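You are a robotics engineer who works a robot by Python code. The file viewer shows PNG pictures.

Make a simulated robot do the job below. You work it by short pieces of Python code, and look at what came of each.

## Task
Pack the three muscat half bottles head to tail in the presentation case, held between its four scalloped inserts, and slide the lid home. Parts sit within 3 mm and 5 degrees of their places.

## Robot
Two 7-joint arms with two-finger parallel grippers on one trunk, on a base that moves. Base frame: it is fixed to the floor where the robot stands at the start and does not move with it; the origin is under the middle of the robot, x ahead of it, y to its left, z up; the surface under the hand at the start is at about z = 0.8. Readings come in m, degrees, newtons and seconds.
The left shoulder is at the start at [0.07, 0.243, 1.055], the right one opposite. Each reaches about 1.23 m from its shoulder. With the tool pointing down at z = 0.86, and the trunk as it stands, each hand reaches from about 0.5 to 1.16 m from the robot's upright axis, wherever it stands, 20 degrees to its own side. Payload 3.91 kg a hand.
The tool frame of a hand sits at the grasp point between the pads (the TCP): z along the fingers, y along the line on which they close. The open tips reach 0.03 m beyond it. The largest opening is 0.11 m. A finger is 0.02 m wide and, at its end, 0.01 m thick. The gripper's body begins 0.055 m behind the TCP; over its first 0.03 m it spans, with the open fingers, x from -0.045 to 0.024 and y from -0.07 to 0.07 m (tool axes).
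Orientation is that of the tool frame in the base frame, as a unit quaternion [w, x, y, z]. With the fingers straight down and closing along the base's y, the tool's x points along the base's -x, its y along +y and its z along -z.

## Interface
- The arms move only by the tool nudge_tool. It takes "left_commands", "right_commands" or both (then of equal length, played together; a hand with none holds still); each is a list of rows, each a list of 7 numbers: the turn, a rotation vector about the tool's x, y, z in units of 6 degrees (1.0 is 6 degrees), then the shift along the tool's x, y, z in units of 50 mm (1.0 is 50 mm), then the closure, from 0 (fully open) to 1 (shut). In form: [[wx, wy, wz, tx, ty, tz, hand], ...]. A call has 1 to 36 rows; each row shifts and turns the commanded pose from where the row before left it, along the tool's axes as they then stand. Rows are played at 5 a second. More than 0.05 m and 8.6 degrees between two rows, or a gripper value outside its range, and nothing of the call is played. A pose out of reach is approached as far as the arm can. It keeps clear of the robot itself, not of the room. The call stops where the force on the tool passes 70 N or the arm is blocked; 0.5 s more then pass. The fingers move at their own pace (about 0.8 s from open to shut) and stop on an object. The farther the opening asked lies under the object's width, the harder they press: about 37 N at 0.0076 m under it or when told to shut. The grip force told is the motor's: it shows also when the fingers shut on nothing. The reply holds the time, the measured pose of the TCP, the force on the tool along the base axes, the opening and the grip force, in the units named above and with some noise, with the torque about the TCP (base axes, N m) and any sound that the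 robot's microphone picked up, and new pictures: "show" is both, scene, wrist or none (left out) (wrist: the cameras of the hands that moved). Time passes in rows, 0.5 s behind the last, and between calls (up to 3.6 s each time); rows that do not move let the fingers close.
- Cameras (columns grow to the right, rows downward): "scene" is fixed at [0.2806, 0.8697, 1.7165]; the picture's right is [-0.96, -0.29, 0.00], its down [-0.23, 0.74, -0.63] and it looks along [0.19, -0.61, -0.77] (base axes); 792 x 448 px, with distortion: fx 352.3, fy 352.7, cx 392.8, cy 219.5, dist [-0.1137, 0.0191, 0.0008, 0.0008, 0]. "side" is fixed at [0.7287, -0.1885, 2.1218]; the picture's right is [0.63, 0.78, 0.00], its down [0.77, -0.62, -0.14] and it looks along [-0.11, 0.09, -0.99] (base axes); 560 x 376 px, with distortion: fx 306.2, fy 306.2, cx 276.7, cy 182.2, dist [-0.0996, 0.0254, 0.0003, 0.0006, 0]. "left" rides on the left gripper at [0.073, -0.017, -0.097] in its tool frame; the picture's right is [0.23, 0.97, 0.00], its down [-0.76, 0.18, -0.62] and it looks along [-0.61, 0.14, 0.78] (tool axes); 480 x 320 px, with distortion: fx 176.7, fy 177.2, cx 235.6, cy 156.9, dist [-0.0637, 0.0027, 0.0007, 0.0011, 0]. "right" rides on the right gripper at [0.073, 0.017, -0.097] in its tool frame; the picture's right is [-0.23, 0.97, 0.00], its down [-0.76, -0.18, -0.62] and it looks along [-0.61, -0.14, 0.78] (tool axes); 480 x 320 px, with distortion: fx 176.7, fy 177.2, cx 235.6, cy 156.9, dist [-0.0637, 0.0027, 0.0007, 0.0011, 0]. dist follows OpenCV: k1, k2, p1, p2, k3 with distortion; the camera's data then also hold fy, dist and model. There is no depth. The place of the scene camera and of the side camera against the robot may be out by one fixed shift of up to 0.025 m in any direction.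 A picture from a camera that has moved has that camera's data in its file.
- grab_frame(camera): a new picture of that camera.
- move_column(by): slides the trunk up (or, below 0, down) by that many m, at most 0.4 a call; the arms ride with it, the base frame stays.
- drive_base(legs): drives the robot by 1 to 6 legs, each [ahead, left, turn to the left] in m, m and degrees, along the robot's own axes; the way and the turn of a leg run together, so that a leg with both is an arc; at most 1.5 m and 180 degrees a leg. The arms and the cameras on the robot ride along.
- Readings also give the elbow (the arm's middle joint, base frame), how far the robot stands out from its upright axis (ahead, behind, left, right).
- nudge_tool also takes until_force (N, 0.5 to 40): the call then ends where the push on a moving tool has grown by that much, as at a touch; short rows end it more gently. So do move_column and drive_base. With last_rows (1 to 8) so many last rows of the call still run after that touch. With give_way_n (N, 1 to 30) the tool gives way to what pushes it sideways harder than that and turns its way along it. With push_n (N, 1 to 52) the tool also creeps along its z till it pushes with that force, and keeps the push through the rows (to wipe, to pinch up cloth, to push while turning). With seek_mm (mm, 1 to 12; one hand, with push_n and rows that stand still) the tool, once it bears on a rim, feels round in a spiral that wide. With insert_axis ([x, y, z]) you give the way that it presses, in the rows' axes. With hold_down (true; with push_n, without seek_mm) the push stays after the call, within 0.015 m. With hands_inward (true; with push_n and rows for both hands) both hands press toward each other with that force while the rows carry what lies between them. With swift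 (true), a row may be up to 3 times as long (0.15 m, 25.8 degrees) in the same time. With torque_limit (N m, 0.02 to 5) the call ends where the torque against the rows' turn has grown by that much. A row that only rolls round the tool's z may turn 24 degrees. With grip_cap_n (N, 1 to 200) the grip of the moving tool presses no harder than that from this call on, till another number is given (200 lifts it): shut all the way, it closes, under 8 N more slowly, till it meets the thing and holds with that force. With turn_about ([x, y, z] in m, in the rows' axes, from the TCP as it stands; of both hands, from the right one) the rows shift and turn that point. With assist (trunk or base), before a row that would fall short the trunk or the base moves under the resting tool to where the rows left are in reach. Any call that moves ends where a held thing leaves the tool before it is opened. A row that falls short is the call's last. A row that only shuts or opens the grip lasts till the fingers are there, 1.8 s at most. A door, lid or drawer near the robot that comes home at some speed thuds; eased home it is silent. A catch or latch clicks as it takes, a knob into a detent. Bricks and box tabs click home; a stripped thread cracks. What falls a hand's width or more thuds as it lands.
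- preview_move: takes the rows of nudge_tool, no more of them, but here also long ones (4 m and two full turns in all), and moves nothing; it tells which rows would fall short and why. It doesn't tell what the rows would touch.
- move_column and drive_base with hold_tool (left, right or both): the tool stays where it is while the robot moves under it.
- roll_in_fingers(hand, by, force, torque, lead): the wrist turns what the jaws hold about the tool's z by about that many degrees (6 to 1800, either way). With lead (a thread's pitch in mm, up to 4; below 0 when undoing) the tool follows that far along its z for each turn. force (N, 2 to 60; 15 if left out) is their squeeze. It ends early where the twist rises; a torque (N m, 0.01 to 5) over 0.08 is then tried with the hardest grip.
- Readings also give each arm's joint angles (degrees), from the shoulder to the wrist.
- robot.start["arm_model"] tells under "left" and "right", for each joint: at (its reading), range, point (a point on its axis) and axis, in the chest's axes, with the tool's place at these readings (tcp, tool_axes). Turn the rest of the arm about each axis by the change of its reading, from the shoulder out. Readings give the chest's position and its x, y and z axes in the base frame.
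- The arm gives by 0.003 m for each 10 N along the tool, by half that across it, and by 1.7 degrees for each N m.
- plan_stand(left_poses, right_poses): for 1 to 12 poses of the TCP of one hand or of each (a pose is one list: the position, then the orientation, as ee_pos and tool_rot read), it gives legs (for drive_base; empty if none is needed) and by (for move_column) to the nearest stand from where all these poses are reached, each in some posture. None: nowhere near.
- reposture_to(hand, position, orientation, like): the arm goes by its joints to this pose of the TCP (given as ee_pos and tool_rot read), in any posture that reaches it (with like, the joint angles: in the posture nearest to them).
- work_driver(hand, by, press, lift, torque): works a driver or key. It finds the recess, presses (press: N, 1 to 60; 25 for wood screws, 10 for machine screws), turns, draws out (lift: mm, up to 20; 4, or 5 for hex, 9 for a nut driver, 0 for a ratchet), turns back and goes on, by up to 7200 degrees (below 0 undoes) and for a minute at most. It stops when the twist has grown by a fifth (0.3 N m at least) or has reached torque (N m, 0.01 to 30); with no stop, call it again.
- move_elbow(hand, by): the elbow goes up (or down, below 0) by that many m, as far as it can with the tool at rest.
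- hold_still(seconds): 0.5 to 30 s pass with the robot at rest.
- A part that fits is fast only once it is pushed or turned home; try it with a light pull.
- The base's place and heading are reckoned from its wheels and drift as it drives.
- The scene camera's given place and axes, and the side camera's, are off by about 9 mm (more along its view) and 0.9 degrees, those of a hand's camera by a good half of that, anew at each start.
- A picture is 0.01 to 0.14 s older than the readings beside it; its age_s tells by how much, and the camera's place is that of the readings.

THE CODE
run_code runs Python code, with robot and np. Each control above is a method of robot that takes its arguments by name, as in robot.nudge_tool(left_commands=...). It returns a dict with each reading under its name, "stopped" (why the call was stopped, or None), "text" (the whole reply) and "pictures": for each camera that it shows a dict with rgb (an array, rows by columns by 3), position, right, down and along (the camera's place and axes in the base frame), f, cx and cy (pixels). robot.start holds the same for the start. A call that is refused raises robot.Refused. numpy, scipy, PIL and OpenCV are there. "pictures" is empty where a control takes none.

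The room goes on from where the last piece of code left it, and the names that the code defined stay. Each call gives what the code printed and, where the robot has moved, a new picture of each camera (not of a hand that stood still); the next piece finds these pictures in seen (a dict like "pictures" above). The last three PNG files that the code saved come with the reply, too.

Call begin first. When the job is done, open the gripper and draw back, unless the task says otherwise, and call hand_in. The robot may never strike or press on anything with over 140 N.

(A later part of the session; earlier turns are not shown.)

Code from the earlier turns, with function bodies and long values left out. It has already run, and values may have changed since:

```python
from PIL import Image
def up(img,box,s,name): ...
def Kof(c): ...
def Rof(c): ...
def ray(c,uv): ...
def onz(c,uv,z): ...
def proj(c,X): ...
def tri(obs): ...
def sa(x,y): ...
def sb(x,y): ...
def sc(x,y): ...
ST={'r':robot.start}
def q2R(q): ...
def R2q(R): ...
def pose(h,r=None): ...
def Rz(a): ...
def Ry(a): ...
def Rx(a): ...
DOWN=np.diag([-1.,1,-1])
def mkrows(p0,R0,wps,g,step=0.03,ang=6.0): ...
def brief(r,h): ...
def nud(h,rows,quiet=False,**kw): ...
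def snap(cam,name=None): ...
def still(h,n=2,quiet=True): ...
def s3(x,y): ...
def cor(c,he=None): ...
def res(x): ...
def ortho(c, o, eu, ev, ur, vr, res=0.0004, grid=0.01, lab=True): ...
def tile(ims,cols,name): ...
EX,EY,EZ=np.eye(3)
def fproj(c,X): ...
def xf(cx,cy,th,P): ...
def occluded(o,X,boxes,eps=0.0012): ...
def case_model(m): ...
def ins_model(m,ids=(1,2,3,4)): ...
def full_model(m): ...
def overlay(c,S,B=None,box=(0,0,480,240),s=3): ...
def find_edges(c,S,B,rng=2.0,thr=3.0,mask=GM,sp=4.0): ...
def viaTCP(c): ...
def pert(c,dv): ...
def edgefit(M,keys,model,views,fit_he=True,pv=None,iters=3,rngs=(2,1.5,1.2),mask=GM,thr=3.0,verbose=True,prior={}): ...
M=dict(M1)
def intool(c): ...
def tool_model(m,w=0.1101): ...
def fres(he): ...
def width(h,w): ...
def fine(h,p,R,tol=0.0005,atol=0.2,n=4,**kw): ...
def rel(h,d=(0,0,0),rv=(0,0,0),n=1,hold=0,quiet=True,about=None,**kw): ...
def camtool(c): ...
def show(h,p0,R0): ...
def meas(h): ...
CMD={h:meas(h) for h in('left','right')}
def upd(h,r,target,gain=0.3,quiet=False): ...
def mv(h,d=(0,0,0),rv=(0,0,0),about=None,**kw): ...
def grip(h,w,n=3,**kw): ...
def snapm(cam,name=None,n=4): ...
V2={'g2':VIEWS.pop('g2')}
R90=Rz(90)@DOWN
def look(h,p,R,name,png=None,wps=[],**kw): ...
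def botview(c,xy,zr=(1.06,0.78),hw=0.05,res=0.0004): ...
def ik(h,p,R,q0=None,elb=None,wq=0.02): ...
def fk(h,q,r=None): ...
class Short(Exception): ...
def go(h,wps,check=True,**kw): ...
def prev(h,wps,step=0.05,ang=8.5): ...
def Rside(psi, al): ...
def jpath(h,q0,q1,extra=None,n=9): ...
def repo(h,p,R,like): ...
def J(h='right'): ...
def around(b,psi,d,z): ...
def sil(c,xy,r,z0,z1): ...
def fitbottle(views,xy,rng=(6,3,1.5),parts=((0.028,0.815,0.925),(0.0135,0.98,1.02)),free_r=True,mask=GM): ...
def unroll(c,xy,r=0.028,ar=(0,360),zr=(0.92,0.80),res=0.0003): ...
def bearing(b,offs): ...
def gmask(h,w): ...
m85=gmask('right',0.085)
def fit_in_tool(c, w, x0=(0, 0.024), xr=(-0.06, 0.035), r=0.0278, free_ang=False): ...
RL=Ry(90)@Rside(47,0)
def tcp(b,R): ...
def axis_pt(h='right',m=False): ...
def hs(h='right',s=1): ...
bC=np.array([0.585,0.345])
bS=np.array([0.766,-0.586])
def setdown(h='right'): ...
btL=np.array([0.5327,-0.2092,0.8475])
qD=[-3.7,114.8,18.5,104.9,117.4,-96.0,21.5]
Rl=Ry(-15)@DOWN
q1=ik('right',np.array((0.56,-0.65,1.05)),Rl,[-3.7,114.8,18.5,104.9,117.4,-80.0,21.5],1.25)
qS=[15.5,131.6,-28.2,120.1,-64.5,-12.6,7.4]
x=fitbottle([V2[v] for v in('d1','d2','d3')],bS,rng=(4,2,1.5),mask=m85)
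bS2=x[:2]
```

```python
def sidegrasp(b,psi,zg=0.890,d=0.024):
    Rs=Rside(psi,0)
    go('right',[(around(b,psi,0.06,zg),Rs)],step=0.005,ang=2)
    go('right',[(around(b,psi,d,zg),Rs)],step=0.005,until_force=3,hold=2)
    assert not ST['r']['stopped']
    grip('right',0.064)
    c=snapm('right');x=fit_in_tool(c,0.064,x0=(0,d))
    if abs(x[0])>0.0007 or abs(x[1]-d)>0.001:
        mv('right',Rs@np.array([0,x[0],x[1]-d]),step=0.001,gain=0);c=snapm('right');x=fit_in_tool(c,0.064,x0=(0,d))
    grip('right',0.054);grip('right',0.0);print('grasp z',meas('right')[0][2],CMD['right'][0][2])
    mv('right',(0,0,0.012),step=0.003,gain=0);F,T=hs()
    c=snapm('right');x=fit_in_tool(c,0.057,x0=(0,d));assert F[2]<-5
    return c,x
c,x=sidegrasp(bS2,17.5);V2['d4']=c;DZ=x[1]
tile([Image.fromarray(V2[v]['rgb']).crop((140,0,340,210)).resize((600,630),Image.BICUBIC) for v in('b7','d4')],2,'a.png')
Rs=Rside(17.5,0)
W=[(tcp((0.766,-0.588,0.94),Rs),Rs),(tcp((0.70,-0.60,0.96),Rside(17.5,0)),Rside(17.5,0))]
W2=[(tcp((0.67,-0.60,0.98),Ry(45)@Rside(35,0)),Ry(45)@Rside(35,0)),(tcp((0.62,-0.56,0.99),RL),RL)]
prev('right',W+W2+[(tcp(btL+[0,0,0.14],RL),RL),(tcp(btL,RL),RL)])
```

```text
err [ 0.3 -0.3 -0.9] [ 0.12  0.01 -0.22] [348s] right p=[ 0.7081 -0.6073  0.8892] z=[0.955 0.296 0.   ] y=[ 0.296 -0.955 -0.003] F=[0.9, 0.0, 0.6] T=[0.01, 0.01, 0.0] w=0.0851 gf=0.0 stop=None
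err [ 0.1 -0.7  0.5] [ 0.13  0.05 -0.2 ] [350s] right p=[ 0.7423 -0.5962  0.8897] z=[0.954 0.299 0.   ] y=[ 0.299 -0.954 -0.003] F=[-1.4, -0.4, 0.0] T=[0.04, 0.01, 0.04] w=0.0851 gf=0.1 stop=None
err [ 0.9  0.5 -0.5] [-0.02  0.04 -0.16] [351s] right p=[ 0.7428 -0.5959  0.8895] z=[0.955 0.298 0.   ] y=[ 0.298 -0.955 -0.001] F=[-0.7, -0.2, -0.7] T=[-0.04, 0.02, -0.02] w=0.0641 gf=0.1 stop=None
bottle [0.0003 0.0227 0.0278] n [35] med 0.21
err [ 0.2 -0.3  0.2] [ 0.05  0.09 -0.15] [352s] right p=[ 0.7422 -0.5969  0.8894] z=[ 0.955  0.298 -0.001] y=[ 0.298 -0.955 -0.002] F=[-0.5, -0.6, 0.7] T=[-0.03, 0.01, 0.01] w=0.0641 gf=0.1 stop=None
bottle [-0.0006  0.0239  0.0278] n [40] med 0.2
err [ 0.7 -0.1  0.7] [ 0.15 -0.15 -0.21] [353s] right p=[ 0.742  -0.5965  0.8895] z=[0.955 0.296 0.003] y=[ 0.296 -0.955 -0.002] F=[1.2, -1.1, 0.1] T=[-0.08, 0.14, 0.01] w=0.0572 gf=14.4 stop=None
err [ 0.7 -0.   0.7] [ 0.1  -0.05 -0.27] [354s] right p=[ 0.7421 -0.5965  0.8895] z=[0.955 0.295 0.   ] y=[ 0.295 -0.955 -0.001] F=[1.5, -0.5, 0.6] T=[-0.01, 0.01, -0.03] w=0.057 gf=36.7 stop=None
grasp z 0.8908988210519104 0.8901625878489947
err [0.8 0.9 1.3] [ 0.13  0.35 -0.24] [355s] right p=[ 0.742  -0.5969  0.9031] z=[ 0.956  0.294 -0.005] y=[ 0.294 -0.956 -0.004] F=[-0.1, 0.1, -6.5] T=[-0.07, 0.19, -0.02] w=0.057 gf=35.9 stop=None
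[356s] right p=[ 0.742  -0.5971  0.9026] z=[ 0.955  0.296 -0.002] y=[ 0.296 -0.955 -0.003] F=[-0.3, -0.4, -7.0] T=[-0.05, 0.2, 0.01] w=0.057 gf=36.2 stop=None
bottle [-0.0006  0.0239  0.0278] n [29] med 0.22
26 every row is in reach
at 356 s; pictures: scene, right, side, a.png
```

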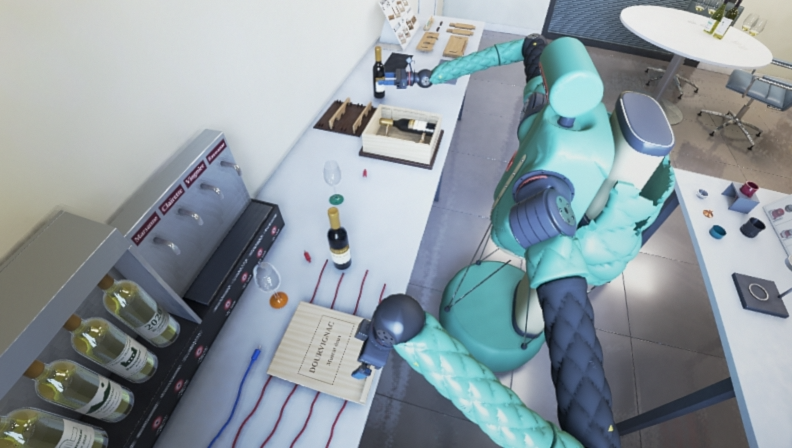

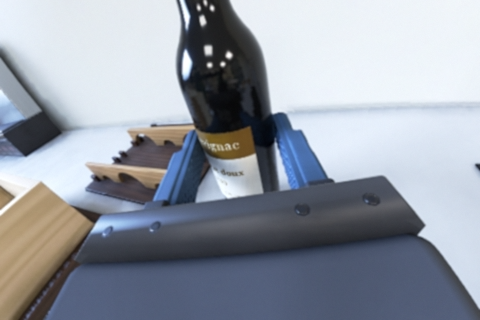

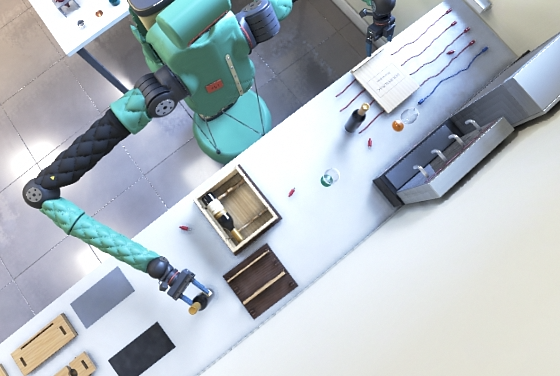

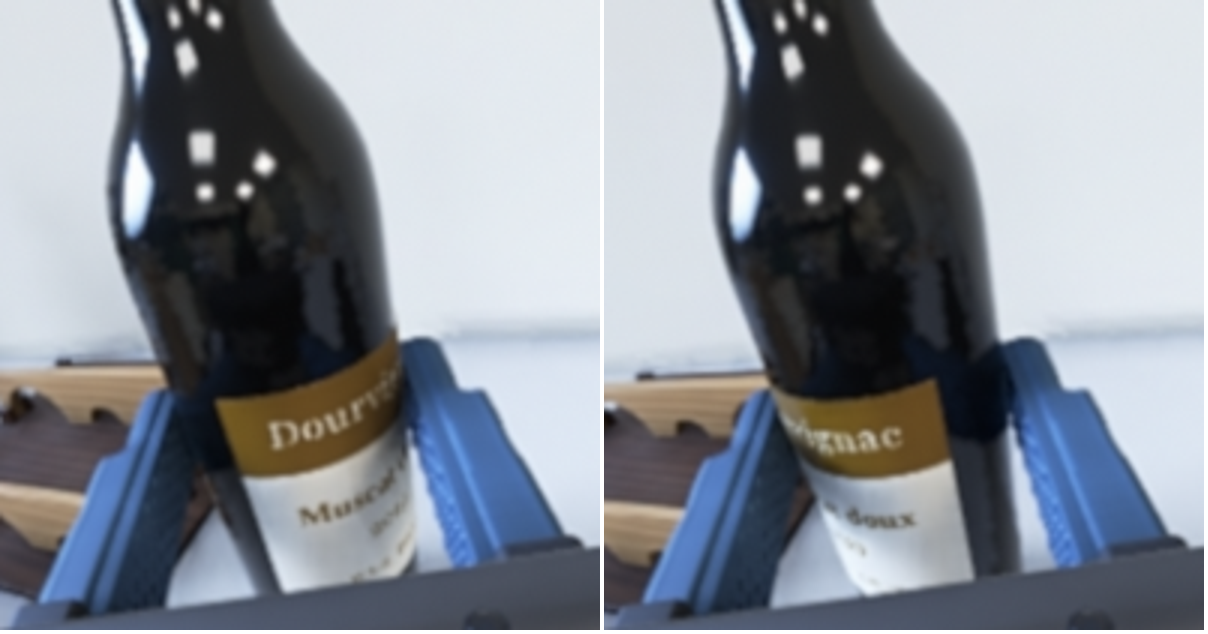

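```python
go('right',W,step=0.012,ang=3,gain=0.1);J()
go('right',W2,step=0.012,ang=3,gain=0.1);J()
go('right',[(tcp(btL+[0,-0.006,0.14],RL),RL)],step=0.015,ang=3);J()
go('right',[(tcp(btL+[0,-0.006,0.115],RL),RL)],step=0.008)
go('right',[(tcp(btL+[0,-0.006,0.095],RL),RL)],step=0.005,until_force=3,hold=2);J()
c=snapm('right','q1');fit_in_tool(c,0.057);S,B=case_model(M);overlay(c,S,B).save('a.png')
ortho(c,(0,0,0.8975),EX,EY,(0.42,0.72),(-0.16,-0.40),0.00025).save('b.png')
```

```text
err [ 0.1 -0.2  1. ] [ 0.07 -0.19 -0.01] [359s] right p=[ 0.6762 -0.608   0.9598] z=[0.953 0.302 0.003] y=[ 0.302 -0.953  0.   ] F=[0.0, 0.5, -7.8] T=[-0.07, 0.21, 0.0] w=0.057 gf=36.3 stop=None
[10.8, 108.6, -37.3, 117.4, -83.3, -31.2, -0.9] [0.0712, -0.7617, 1.2156]
err [-0.7  0.8 -0.6] [-0.05 -0.31 -0.03] [366s] right p=[ 0.6183 -0.5769  1.0063] z=[ 0.005  0.732 -0.682] y=[ 0.004 -0.682 -0.732] F=[-0.4, 0.2, -6.5] T=[-0.14, 0.06, 0.0] w=0.057 gf=36.5 stop=None
[-20.9, 145.4, -26.5, 100.3, -160.0, -73.7, 134.7] [0.2589, -0.5638, 1.4559]
err [ 0.1  0.2 -1.3] [ 0.14 -0.07 -0.03] [372s] right p=[ 0.5318 -0.2322  1.0025] z=[ 0.002  0.733 -0.68 ] y=[ 0.001 -0.68  -0.733] F=[-0.2, 0.2, -6.7] T=[-0.17, -0.01, 0.0] w=0.057 gf=36.9 stop=None
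[-14.1, 146.6, -1.2, 133.4, -156.4, -39.2, 152.0] [0.2156, -0.5412, 1.4889]
err [ 0.2  0.9 -1.4] [ 0.09  0.01 -0.07] [374s] right p=[ 0.5324 -0.2329  0.9776] z=[ 0.001  0.733 -0.68 ] y=[-0.002 -0.68  -0.733] F=[-0.8, -0.1, -7.3] T=[-0.15, 0.0, 0.01] w=0.057 gf=36.0 stop=None
err [ 0.8  0.8 -0.4] [ 0.08 -0.09 -0.02] [375s] right p=[ 0.5325 -0.2334  0.9587] z=[ 0.002  0.733 -0.68 ] y=[ 0.001 -0.68  -0.733] F=[0.4, -0.5, -7.8] T=[-0.14, 0.0, 0.02] w=0.057 gf=36.4 stop=None
[-19.0, 144.7, -0.5, 134.0, -156.5, -35.0, 148.6] [0.2492, -0.5575, 1.4645]
bottle [-0.0005  0.0232  0.0278] n [28] med 0.29
at 375 s; pictures: scene, right, side, a.png, b.png
```

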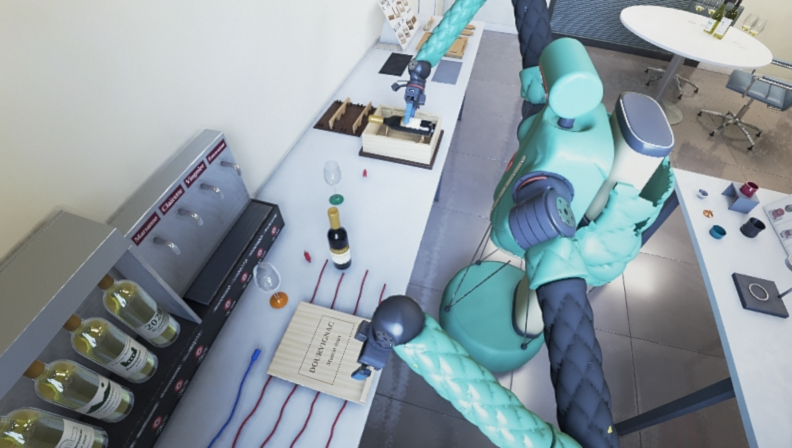

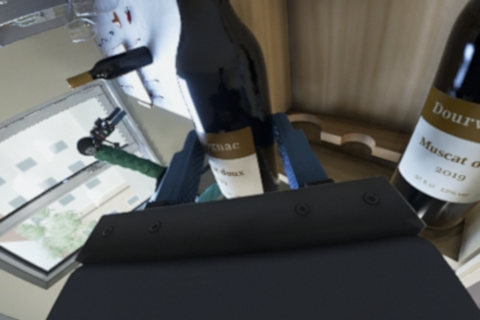

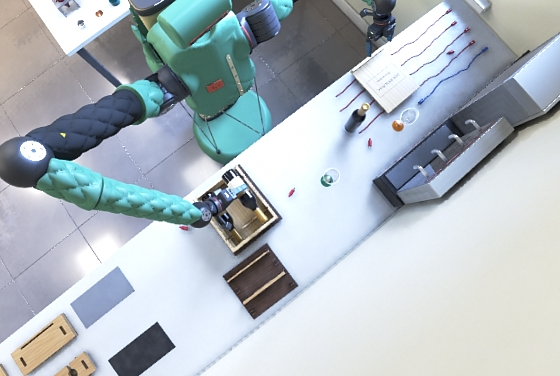

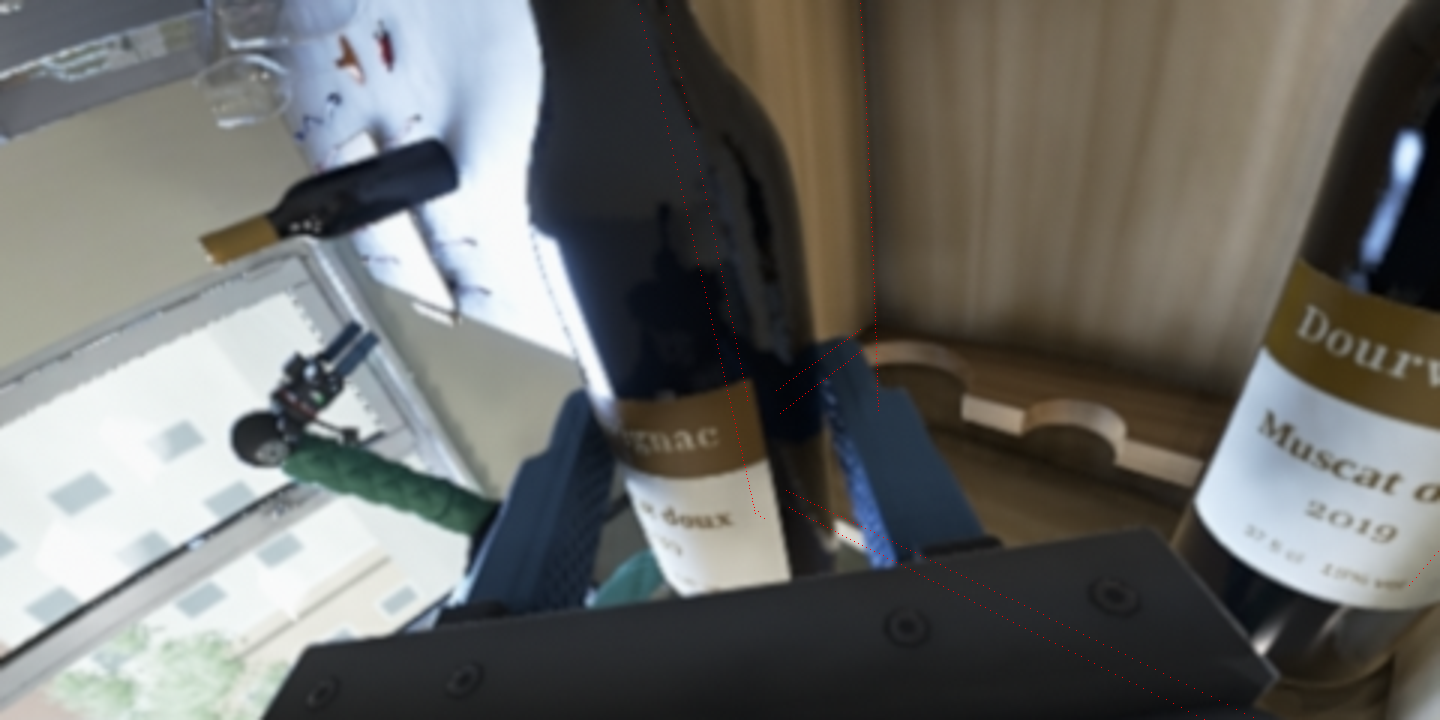

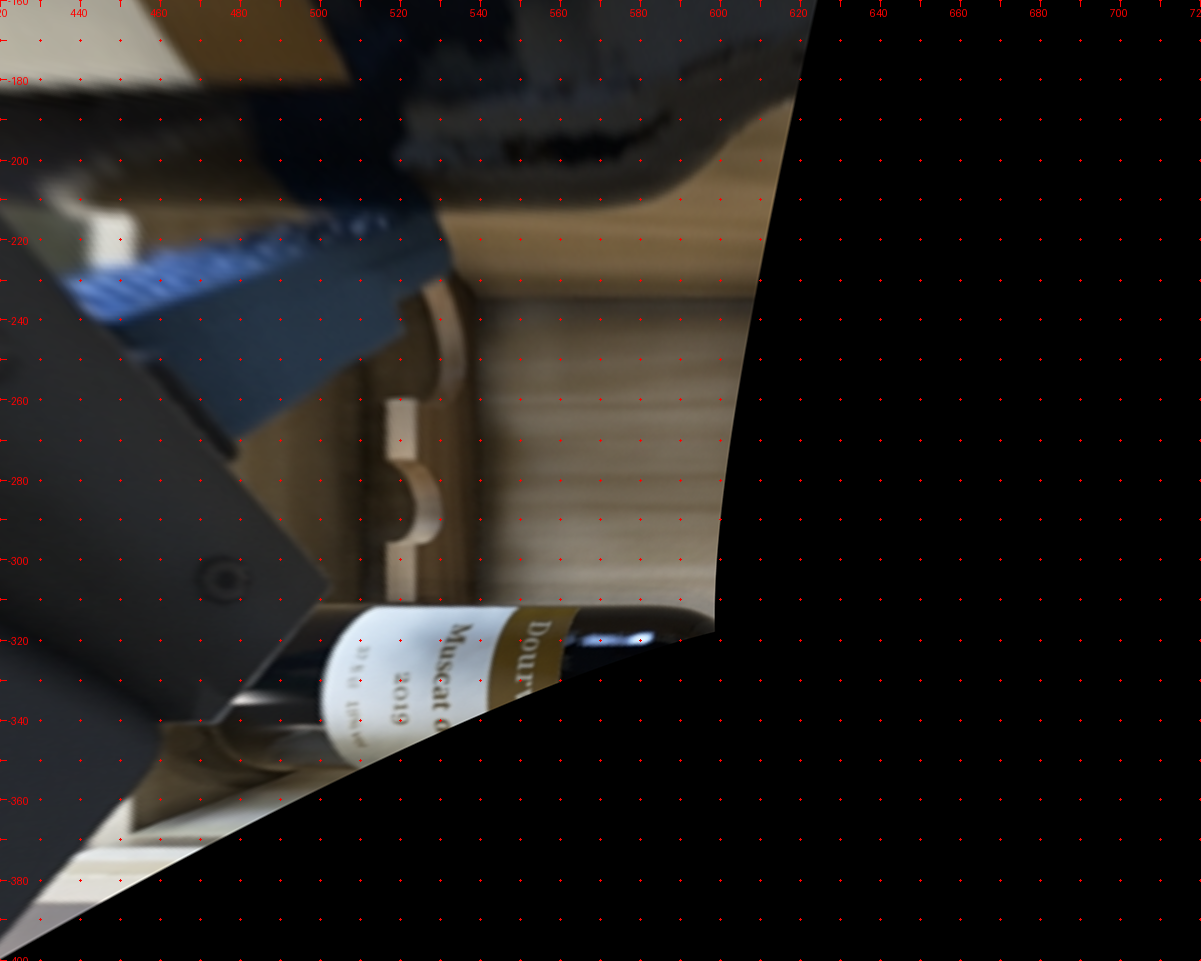

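```python
go('right',[(tcp(btL+[0,-0.006,0.058],RL),RL)],step=0.003,until_force=3,gain=0.15)
assert not ST['r']['stopped']
go('right',[(tcp(btL+[0,-0.004,0.026],RL),RL)],step=0.003,until_force=3,gain=0.15)
assert not ST['r']['stopped']
print(axis_pt())
def probe_ends():
    r=mv('right',(-0.010,0,0),step=0.0005,until_force=2.2,gain=0,hold=0);a0=axis_pt();print('near',a0)
    r=mv('right',(0.004,0,0),step=0.002,gain=0)
    r=mv('right',(0.010,0,0),step=0.0005,until_force=2.2,gain=0,hold=0);a1=axis_pt();print('far',a1,'mid',(a0[0]+a1[0])/2)
    return a0[0],a1[0]
e0,e1=probe_ends()
c=snapm('right','q2');up(c['rgb'],(0,0,480,240),3,'a.png')
```

```text
err [0.8 0.3 0.1] [ 0.08  0.03 -0.02] [378s] right p=[ 0.5333 -0.2334  0.9216] z=[ 0.001  0.733 -0.68 ] y=[-0.002 -0.68  -0.733] F=[-0.5, 0.1, -8.0] T=[-0.15, 0.01, 0.03] w=0.057 gf=35.9 stop=None
err [0.1 0.1 1.5] [ 0.09 -0.07 -0.06] [380s] right p=[ 0.5326 -0.2316  0.8917] z=[ 0.002  0.733 -0.68 ] y=[ 0.001 -0.68  -0.733] F=[-0.2, -0.5, -6.4] T=[-0.14, 0.01, 0.02] w=0.057 gf=36.5 stop=None
[ 0.5327 -0.2132  0.8737]
[383s] right p=[ 0.5279 -0.2311  0.8901] z=[ 0.003  0.733 -0.68 ] y=[-0.001 -0.68  -0.733] F=[3.0, -1.3, -7.3] T=[-0.14, 0.04, -0.1] w=0.057 gf=36.6 stop=stopped in row 11 (right hand): the force on the tool changed by as much as was asked; the commanded pose now lies on the row's line, as far along as the tool got
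   >> stopped in row 11 (right hand): the force on the tool changed by as much as was asked; the commanded pose now lies on the row's line, as far along as the tool got
near [ 0.5291 -0.2139  0.8735]
err [0.4 0.6 0.5] [-0.01  0.04  0.11] [384s] right p=[ 0.5334 -0.2313  0.8905] z=[ 0.002  0.733 -0.68 ] y=[ 0.001 -0.68  -0.733] F=[0.6, 0.0, -7.7] T=[-0.15, 0.0, 0.01] w=0.057 gf=36.4 stop=None
[388s] right p=[ 0.5365 -0.2306  0.8905] z=[ 0.003  0.733 -0.68 ] y=[ 0.003 -0.68  -0.733] F=[-0.6, -0.2, -6.5] T=[-0.1, -0.04, 0.02] w=0.057 gf=36.4 stop=stopped in row 11 (right hand): the force on the tool changed by as much as was asked; the commanded pose now lies on the row's line, as far along as the tool got
   >> stopped in row 11 (right hand): the force on the tool changed by as much as was asked; the commanded pose now lies on the row's line, as far along as the tool got
far [ 0.537  -0.2137  0.8743] mid 0.5330078113521026
at 389 s; pictures: scene, right, side, a.png
```

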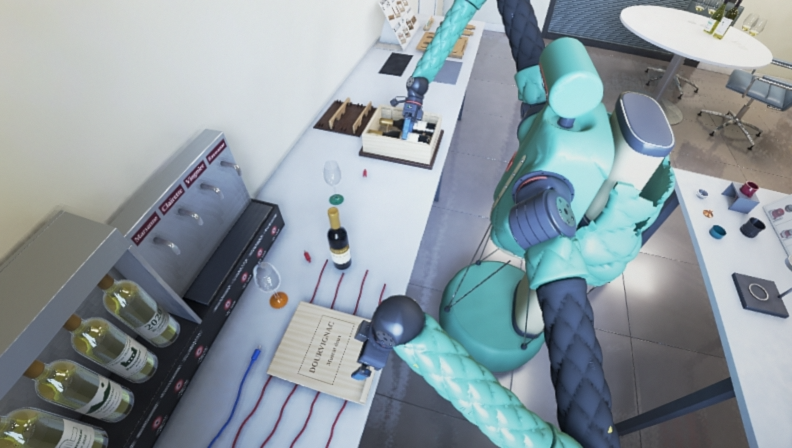

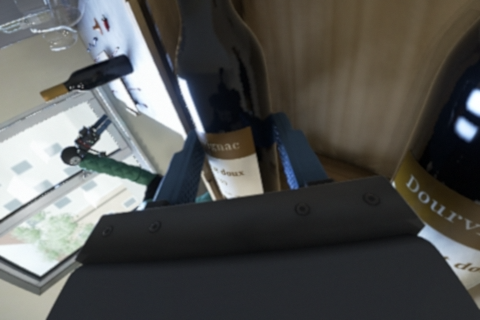

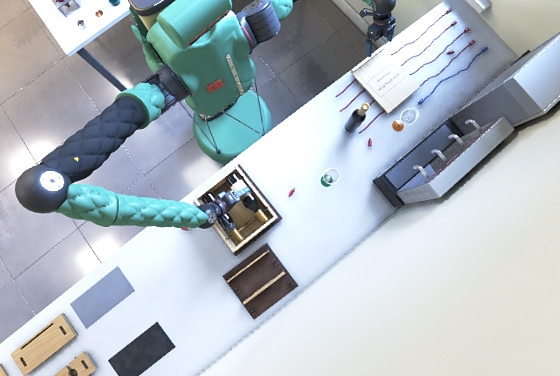

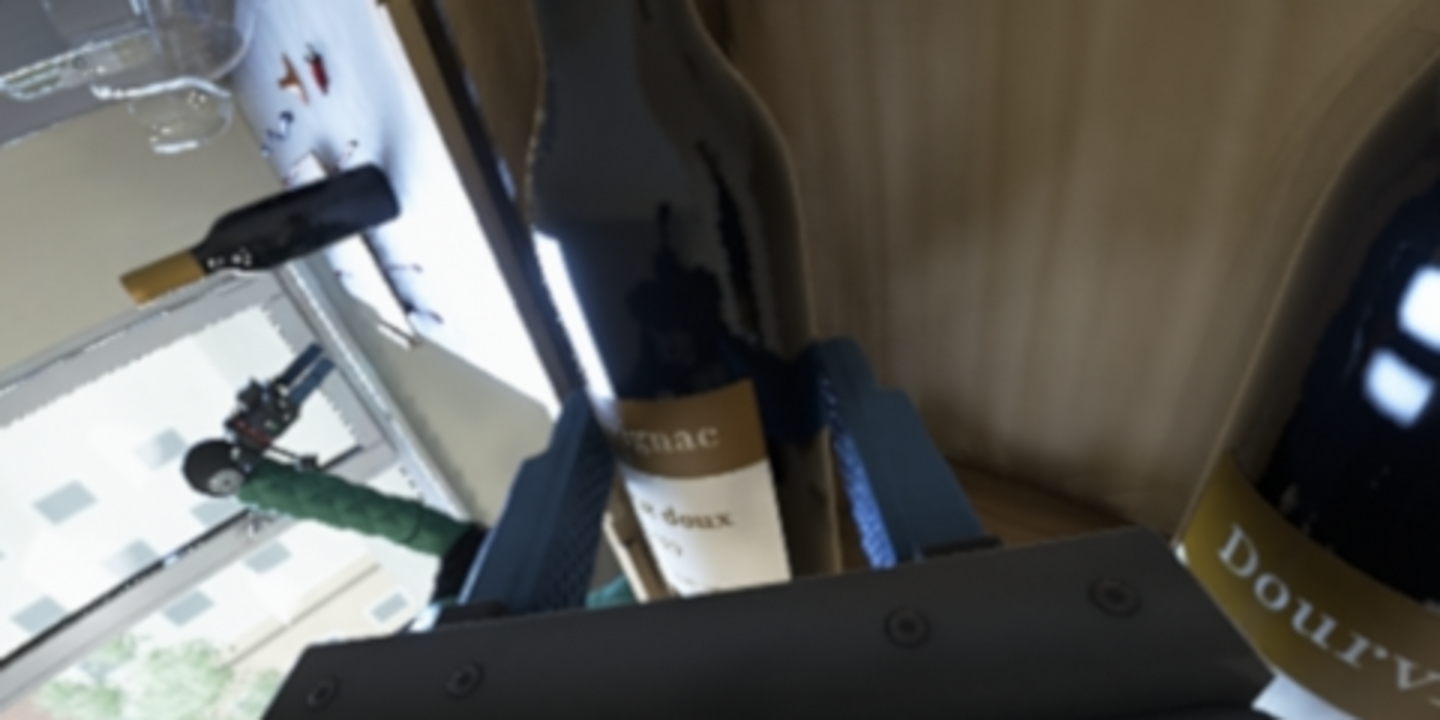

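```python
btL[0]=0.533
go('right',[(tcp(btL+[0,-0.003,0.022],RL),RL)],step=0.002,gain=0.3)
go('right',[(tcp(btL+[0,-0.0008,0.012],RL),RL)],step=0.001,until_force=2.5,gain=0.2)
if not ST['r']['stopped']:
    go('right',[(tcp(btL+[0,0,0.006],RL),RL),(tcp(btL+[0,0,-0.005],RL),RL)],step=0.0006,until_force=2.5,gain=0.2,hold=0)
print(axis_pt()-btL);F,T=hs()
for i in range(3):
    if F[2]>-2.5 or abs(F[1])>4:break
    mv('right',(0,0,-0.0006),step=0.0003,gain=0,hold=0,quiet=True);F,T=hs()
print(axis_pt(m=True)-btL)
```

```text
err [ 0.8 -0.1 -0.5] [ 0.06 -0.09 -0.04] [394s] right p=[ 0.5321 -0.2312  0.8846] z=[ 0.002  0.733 -0.68 ] y=[ 0.001 -0.68  -0.733] F=[-0.2, -0.4, -7.0] T=[-0.18, 0.01, 0.0] w=0.057 gf=36.7 stop=None
err [-0.1  1.   0.1] [ 0.04 -0.11 -0.05] [397s] right p=[ 0.5313 -0.2266  0.8756] z=[ 0.002  0.733 -0.68 ] y=[ 0.001 -0.68  -0.733] F=[0.0, 0.2, -7.3] T=[-0.15, 0.03, 0.01] w=0.057 gf=36.5 stop=None
[400s] right p=[ 0.5331 -0.2259  0.8698] z=[ 0.003  0.732 -0.682] y=[-0.003 -0.682 -0.732] F=[0.7, 0.6, -7.1] T=[-0.1, 0.01, 0.0] w=0.057 gf=36.3 stop=stopped in row 13 (right hand): the force on the tool changed by as much as was asked; the commanded pose now lies on the row's line, as far along as the tool got
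   >> stopped in row 13 (right hand): the force on the tool changed by as much as was asked; the commanded pose now lies on the row's line, as far along as the tool got
[0.0005 0.001  0.0063]
[402s] right p=[ 0.533  -0.226   0.8699] z=[ 0.003  0.732 -0.682] y=[-0.003 -0.682 -0.732] F=[0.0, 0.6, -7.2] T=[-0.17, -0.02, 0.0] w=0.057 gf=35.8 stop=None
[404s] right p=[ 0.5327 -0.2264  0.8684] z=[ 0.003  0.732 -0.682] y=[-0.003 -0.682 -0.732] F=[0.4, -0.1, -6.7] T=[-0.14, -0.02, 0.0] w=0.057 gf=36.6 stop=None
[405s] right p=[ 0.5329 -0.227   0.8678] z=[ 0.003  0.732 -0.682] y=[-0.003 -0.682 -0.732] F=[-0.6, 0.4, -7.5] T=[-0.12, 0.01, -0.02] w=0.057 gf=36.3 stop=None
[407s] right p=[ 0.5332 -0.2276  0.8674] z=[ 0.003  0.732 -0.682] y=[-0.003 -0.682 -0.732] F=[-0.2, -0.2, -6.3] T=[-0.11, -0.03, -0.01] w=0.057 gf=36.3 stop=None
[0.0005 0.0001 0.0032]
at 407 s; pictures: scene, right, side
```

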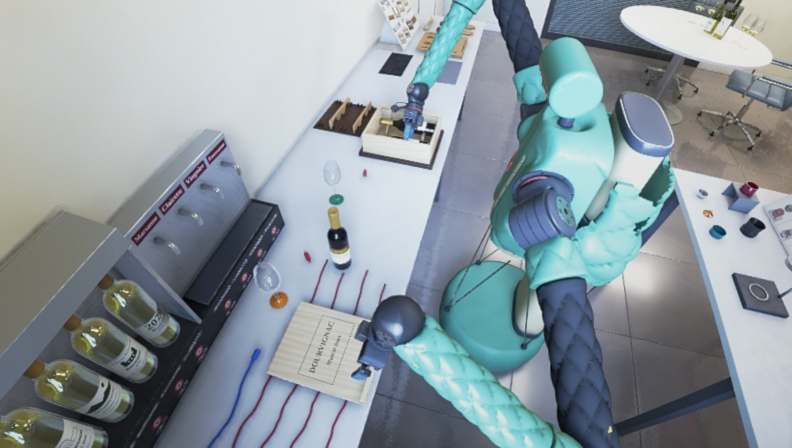

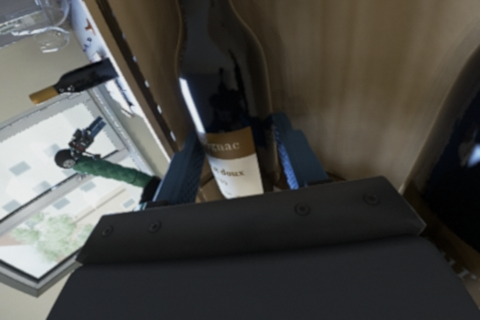

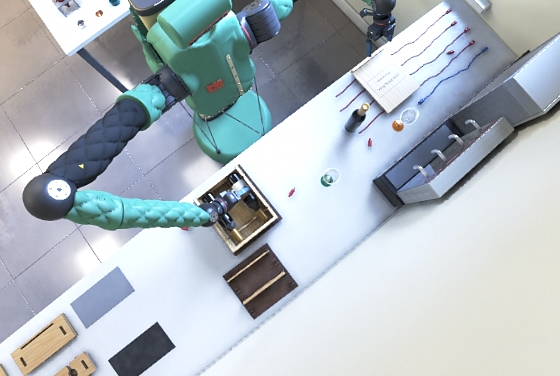

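```python
for i in range(8):
    mv('right',(0,0,-0.0007),step=0.00035,gain=0,hold=0,quiet=True);F,T=hs(s=0.6)
    if F[2]>-2.0 or abs(F[1])>4:break
print(axis_pt(m=True)-btL,axis_pt()-btL)
```

```text
[408s] right p=[ 0.5332 -0.2276  0.8674] z=[ 0.003  0.732 -0.682] y=[-0.003 -0.682 -0.732] F=[0.1, -0.5, -6.4] T=[-0.16, 0.03, 0.0] w=0.057 gf=36.8 stop=None
[410s] right p=[ 0.5326 -0.2281  0.8666] z=[ 0.004  0.732 -0.682] y=[-0.    -0.682 -0.732] F=[0.1, -0.1, -7.8] T=[-0.14, 0.02, 0.0] w=0.057 gf=36.2 stop=None
[411s] right p=[ 0.5346 -0.2271  0.8651] z=[ 0.     0.732 -0.682] y=[ 0.    -0.682 -0.732] F=[-0.2, 0.4, -6.9] T=[-0.12, -0.01, -0.02] w=0.057 gf=36.0 stop=None
[413s] right p=[ 0.5329 -0.2281  0.8642] z=[-0.001  0.73  -0.683] y=[-0.003 -0.683 -0.73 ] F=[1.0, 0.6, -4.6] T=[-0.09, -0.07, -0.06] w=0.057 gf=36.1 stop=None
[415s] right p=[ 0.5328 -0.2281  0.8642] z=[-0.001  0.73  -0.683] y=[-0.003 -0.683 -0.73 ] F=[0.6, 0.5, -5.2] T=[-0.09, -0.08, 0.01] w=0.057 gf=36.0 stop=None
[416s] right p=[ 0.533  -0.2284  0.8641] z=[-0.002  0.732 -0.682] y=[-0.001 -0.682 -0.732] F=[-1.5, -0.7, -0.5] T=[0.01, 0.14, 0.04] w=0.057 gf=36.2 stop=None
[ 0.0008 -0.0007  0.0004] [0.0005 0.001  0.0003]
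at 417 s; pictures: scene, side
```

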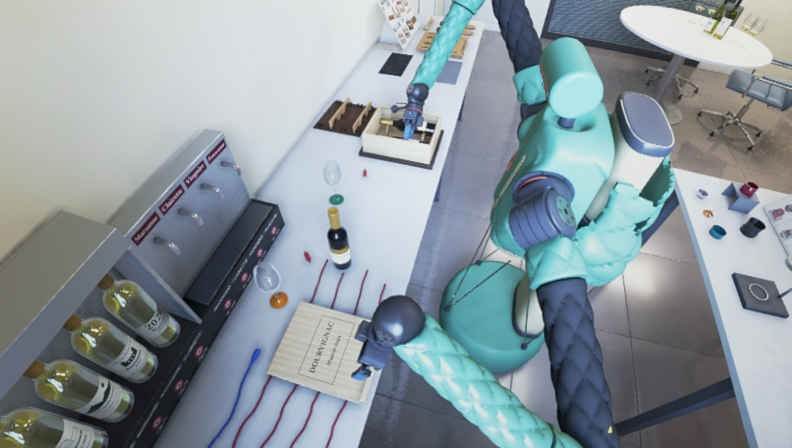

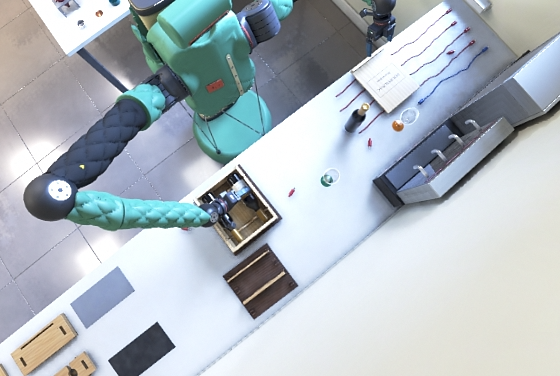

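```python
grip('right',0.061,n=4);hs()
c=snapm('right','q3');fit_in_tool(c,0.061)
mv('right',-RL[:,2]*0.012,step=0.002,until_force=6,gain=0.2)
assert not ST['r']['stopped']
mv('right',-RL[:,2]*0.025+[0,0,0.012],step=0.004,until_force=5)
assert not ST['r']['stopped']
mv('right',(0,0,0.10),step=0.015);J()
grip('right',0.11)
W=[((0.58,-0.45,1.08),Ry(90)@Rside(30,0))]
prev('right',W)
q=ST['r']['right_joint angles']
```

```text
err [ 1.4 -0.7  0.6] [ 0.12  0.28 -0.  ] [418s] right p=[ 0.534  -0.2266  0.864 ] z=[-0.     0.733 -0.68 ] y=[-0.004 -0.68  -0.733] F=[-0.7, 0.3, -0.6] T=[0.03, -0.02, -0.03] w=0.061 gf=0.0 stop=None
[419s] right p=[ 0.5339 -0.2266  0.864 ] z=[-0.     0.733 -0.68 ] y=[-0.004 -0.68  -0.733] F=[-0.2, -0.5, 0.2] T=[0.01, 0.02, -0.05] w=0.061 gf=0.0 stop=None
bottle [0.0004 0.0213 0.0278] n [25] med 0.27
err [-0.  -1.5 -1.7] [-0.35  0.29 -0.04] [421s] right p=[ 0.533  -0.2355  0.8707] z=[-0.002  0.727 -0.686] y=[-0.005 -0.686 -0.727] F=[0.2, -0.3, 0.6] T=[0.02, 0.0, -0.02] w=0.061 gf=0.1 stop=None
err [-0.2 -0.5  0.1] [-0.27  0.27 -0.01] [423s] right p=[ 0.5318 -0.2549  0.901 ] z=[-0.002  0.727 -0.686] y=[-0.005 -0.686 -0.727] F=[-1.0, 0.2, -0.6] T=[-0.01, 0.04, 0.04] w=0.061 gf=0.0 stop=None
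err [ 0.6 -1.1  0.3] [-0.27  0.17  0.03] [425s] right p=[ 0.5336 -0.2553  1.0019] z=[-0.002  0.727 -0.686] y=[-0.005 -0.686 -0.727] F=[-0.2, -0.7, 0.4] T=[0.01, -0.02, 0.03] w=0.061 gf=0.1 stop=None
[-13.6, 147.0, -4.2, 132.3, -156.9, -41.5, 150.6] [0.2108, -0.5369, 1.4918]
err [ 0.5 -0.4  0.4] [-0.05 -0.2   0.02] [426s] right p=[ 0.5337 -0.2553  1.0012] z=[ 0.002  0.729 -0.685] y=[ 0.001 -0.685 -0.729] F=[0.3, 0.2, -0.3] T=[0.0, 0.01, 0.0] w=0.11 gf=0.1 stop=None
5 right hand would fall short: row 2, 3, 4, 5 (row 2: joint 2, 5 at its end (1 is at the shoulder); short by 0.023 m and 3.0 degrees; another posture of the arm reaches the last pose; with assist the robot looks for a place from which the rows are in reach)
at 426 s; pictures: scene, right, side
```

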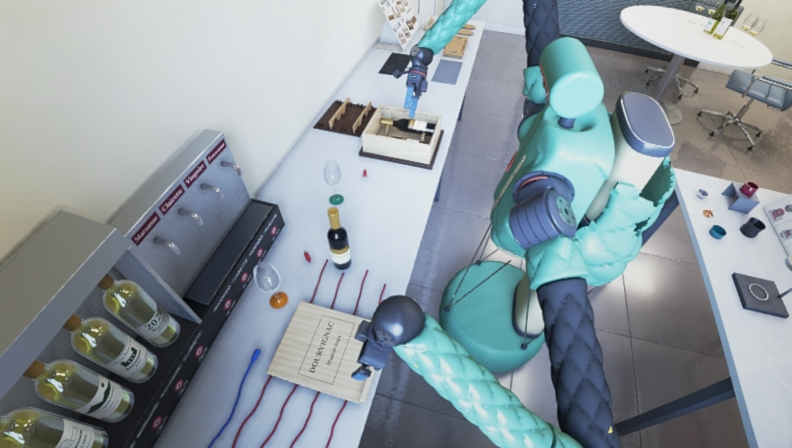

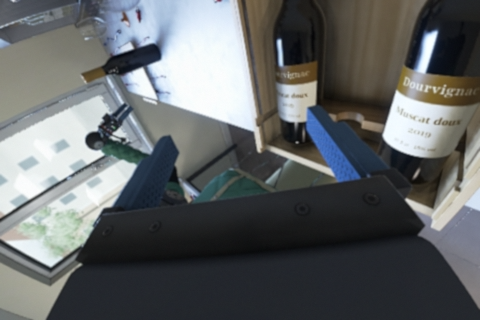

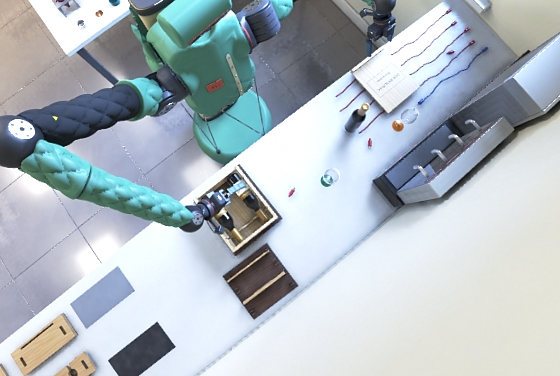

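```python
W=[((0.56,-0.30,1.08),RL),((0.66,-0.55,1.12),Ry(70)@Rside(47,0))]
r=prev('right',W)
if 'every row' in r['text']:
    go('right',W,step=0.025);J()
    q1=ik('right',np.array((0.66,-0.58,1.08)),DOWN,qD,1.28);print(q1)
    jpath('right',ST['r']['right_joint angles'],q1[0],n=7)
```

```text
8 every row is in reach
err [ 0.5 -0.2 -1.2] [ 0.01 -0.12  0.26] [430s] right p=[ 0.66   -0.5512  1.1183] z=[ 0.232  0.732 -0.64 ] y=[ 0.256 -0.681 -0.686] F=[-0.2, 0.0, -0.5] T=[0.03, -0.02, 0.01] w=0.11 gf=0.1 stop=None
[-8.0, 138.7, -17.8, 99.8, -164.4, -65.6, 137.4] [0.1614, -0.6065, 1.4444]
(array([-20., 116.,  23., 101., 114., -87.,  20.]), 0.0, array([ 0.18, -0.72,  1.28]), array([ 0.66, -0.58,  1.27]))
0.0 [ 0.65 -0.55  1.13] z [ 0.24  0.73 -0.64] x [0.94 0.   0.35] elb [ 0.15 -0.6   1.45]
0.17 [ 0.71 -0.49  1.26] z [0.45 0.88 0.11] x [ 0.72 -0.44  0.54] elb [ 0.16 -0.63  1.42]
0.33 [ 0.75 -0.56  1.37] z [0.57 0.4  0.72] x [ 0.33 -0.91  0.24] elb [ 0.17 -0.65  1.4 ]
0.5 [ 0.76 -0.69  1.37] z [ 0.56 -0.39  0.73] x [-0.16 -0.92 -0.37] elb [ 0.18 -0.67  1.37]
0.67 [ 0.75 -0.76  1.27] z [ 0.44 -0.89  0.12] x [-0.6  -0.4  -0.69] elb [ 0.18 -0.69  1.34]
0.83 [ 0.71 -0.72  1.13] z [ 0.25 -0.72 -0.65] x [-0.9   0.07 -0.42] elb [ 0.18 -0.7   1.31]
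1.0 [ 0.66 -0.58  1.08] z [-0.   -0.01 -1.  ] x [-1.  0.  0.] elb [ 0.18 -0.72  1.28]
at 430 s; pictures: scene, right, side
```

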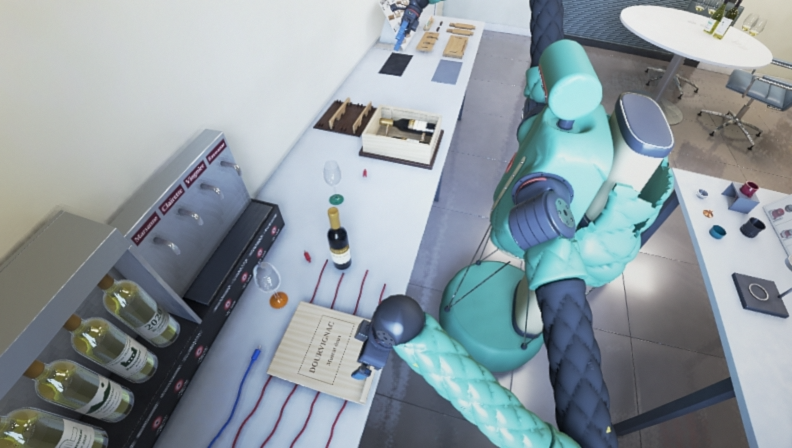

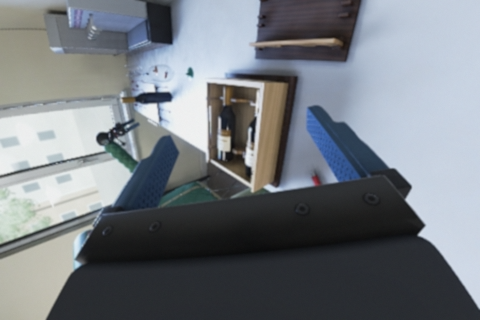

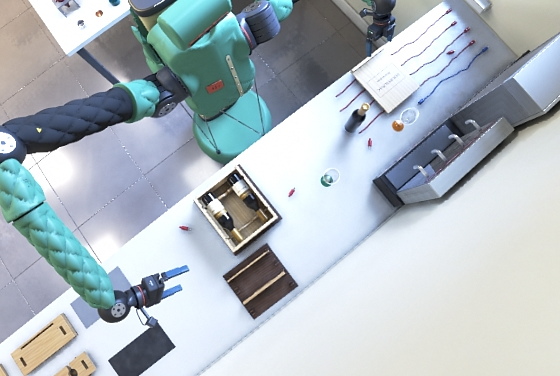

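```python
repo('right',(0.66,-0.61,1.17),Rside(8,12),qS)
repo('right',(0.62,-0.58,1.12),DOWN,qD)
go('right',[((0.70,-0.55,1.10),DOWN)]);J()
qA=[144.9,66.3,-134.4,98.3,110.4,-94.7,24.5]
jpath('right',ST['r']['right_joint angles'],qA,n=7)
repo('right',(0.70,-0.55,1.10),DOWN,qA)
```

```text
err [ 0.4  0.1 -0.2] [ 0.08 -0.14  0.06] [434s] right p=[ 0.6598 -0.6096  1.1689] z=[ 0.969  0.138 -0.204] y=[ 0.14  -0.99  -0.002] F=[0.0, 1.2, 0.8] T=[0.0, -0.03, 0.03] w=0.11 gf=0.1 stop=None
[16.2, 130.9, -28.1, 120.1, -62.4, -11.7, 4.9] [0.0071, -0.6605, 1.3884]
err [ 1.  -1.4  0.9] [-0.09  0.15 -0.23] [439s] right p=[ 0.6208 -0.5816  1.1223] z=[-0.002  0.    -1.   ] y=[ 0.004  1.    -0.   ] F=[0.7, 0.4, -1.0] T=[-0.01, -0.01, -0.04] w=0.11 gf=0.0 stop=None
[-8.2, 114.8, 17.9, 105.0, 115.8, -91.5, 21.2] [0.1377, -0.7289, 1.2811]
err [-0.4  1.   1.1] [-0.16  0.17 -0.13] [440s] right p=[ 0.6999 -0.5492  1.1016] z=[-0.004 -0.002 -1.   ] y=[ 0.004  1.    -0.002] F=[0.3, 0.2, 0.2] T=[-0.01, -0.07, 0.01] w=0.11 gf=0.1 stop=None
[-21.6, 122.9, 23.4, 98.5, 119.7, -84.1, 19.9] [0.2126, -0.6902, 1.3265]
0.0 [ 0.69 -0.55  1.11] z [ 0.01 -0.   -1.  ] x [-1.    0.   -0.01] elb [ 0.21 -0.69  1.33]
0.17 [ 0.59 -0.7   1.1 ] z [ 0.07  0.09 -0.99] x [-0.97  0.25 -0.05] elb [ 0.08 -0.74  1.27]
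0.33 [ 0.54 -0.75  1.03] z [ 0.1   0.25 -0.96] x [-0.94  0.34 -0.01] elb [ 0.03 -0.77  1.17]
0.5 [ 0.58 -0.71  0.96] z [ 0.08  0.38 -0.92] x [-0.96  0.28  0.03] elb [ 0.06 -0.78  1.08]
0.67 [ 0.64 -0.62  0.95] z [ 0.02  0.39 -0.92] x [-0.99  0.13  0.04] elb [ 0.15 -0.78  1.06]
0.83 [ 0.69 -0.56  1.01] z [-0.02  0.25 -0.97] x [-1.    0.    0.02] elb [ 0.22 -0.76  1.12]
1.0 [ 0.69 -0.55  1.11] z [ 0.01  0.   -1.  ] x [-1.   -0.   -0.01] elb [ 0.22 -0.73  1.24]
err [ 0.1 -0.3 -0.6] [-0.02  0.17  0.08] [451s] right p=[ 0.6994 -0.5498  1.0997] z=[-0.002 -0.    -1.   ] y=[-0.002  1.     0.   ] F=[0.0, -0.2, 0.5] T=[0.0, 0.0, 0.02] w=0.11 gf=0.2 stop=None
[140.1, 68.0, -127.5, 98.4, 108.2, -97.4, 25.5] [0.2358, -0.7348, 1.2186]
at 451 s; pictures: scene, right, side
```

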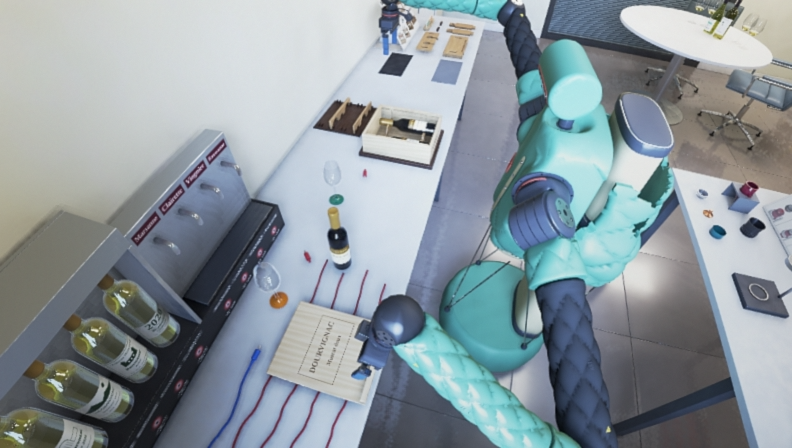

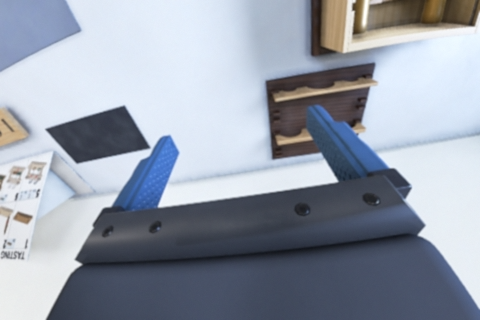

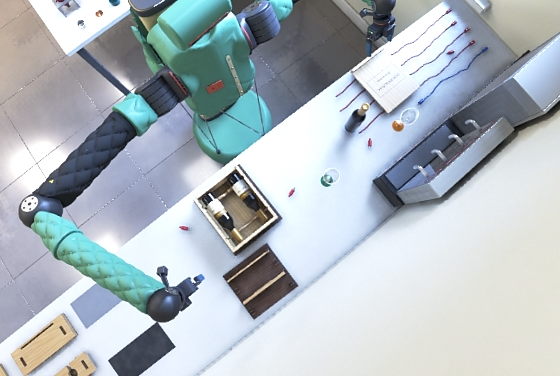

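```python
c=look('right',(0.57,-0.28,1.04),R90,'k6',wps=[((0.62,-0.35,1.10),Rz(45)@DOWN)]);J()
ortho(c,(0,0,0.847),EX,EY,(0.42,0.71),(-0.16,-0.39),0.00025).save('a.png')
W=[((0.58,-0.1,1.12),R90),((0.58,0.25,1.12),R90),((0.52,0.33,1.12),DOWN),((*bC,1.10),DOWN),((*bC,1.015),DOWN)]
r=prev('right',W);assert 'every row' in r['text']
c=look('right',W[1][0],R90,'e1',wps=W[:1]);J()
c=look('right',W[2][0],DOWN,'e2');J()
tile([botview(V2[v],bC) for v in('e1','e2')],2,'b.png')
```

```text
err [1.5 0.2 0.4] [-0.21  0.05 -0.04] [455s] right p=[ 0.5704 -0.2797  1.0411] z=[-0.001 -0.004 -1.   ] y=[-1.     0.     0.001] F=[-0.3, -0.2, -0.4] T=[-0.01, 0.03, -0.02] w=0.11 gf=0.2 stop=None
[130.5, 61.8, -114.2, 127.5, 111.6, -88.9, -28.5] [0.2953, -0.7006, 1.2307]
26 every row is in reach
err [ 1.8 -0.7 -0.4] [ 0.15 -0.11 -0.14] [460s] right p=[0.5816 0.2489 1.1197] z=[ 0.003  0.003 -1.   ] y=[-1.     0.003 -0.003] F=[0.0, 0.0, -0.3] T=[0.04, -0.02, 0.01] w=0.11 gf=0.1 stop=None
[128.3, 4.4, -101.6, 96.9, 127.2, -78.9, -4.9] [0.5014, -0.2481, 1.3837]
err [0.6 0.6 0.4] [-0.24  0.1  -0.23] [463s] right p=[0.5203 0.3304 1.1203] z=[-0.002 -0.004 -1.   ] y=[ 0.004  1.    -0.004] F=[-0.1, -0.4, 0.9] T=[0.0, 0.0, 0.02] w=0.11 gf=0.0 stop=None
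[139.3, -6.1, -108.0, 93.8, 140.7, -70.7, 82.7] [0.429, -0.1497, 1.4506]
at 463 s; pictures: scene, right, side, a.png, b.png
```

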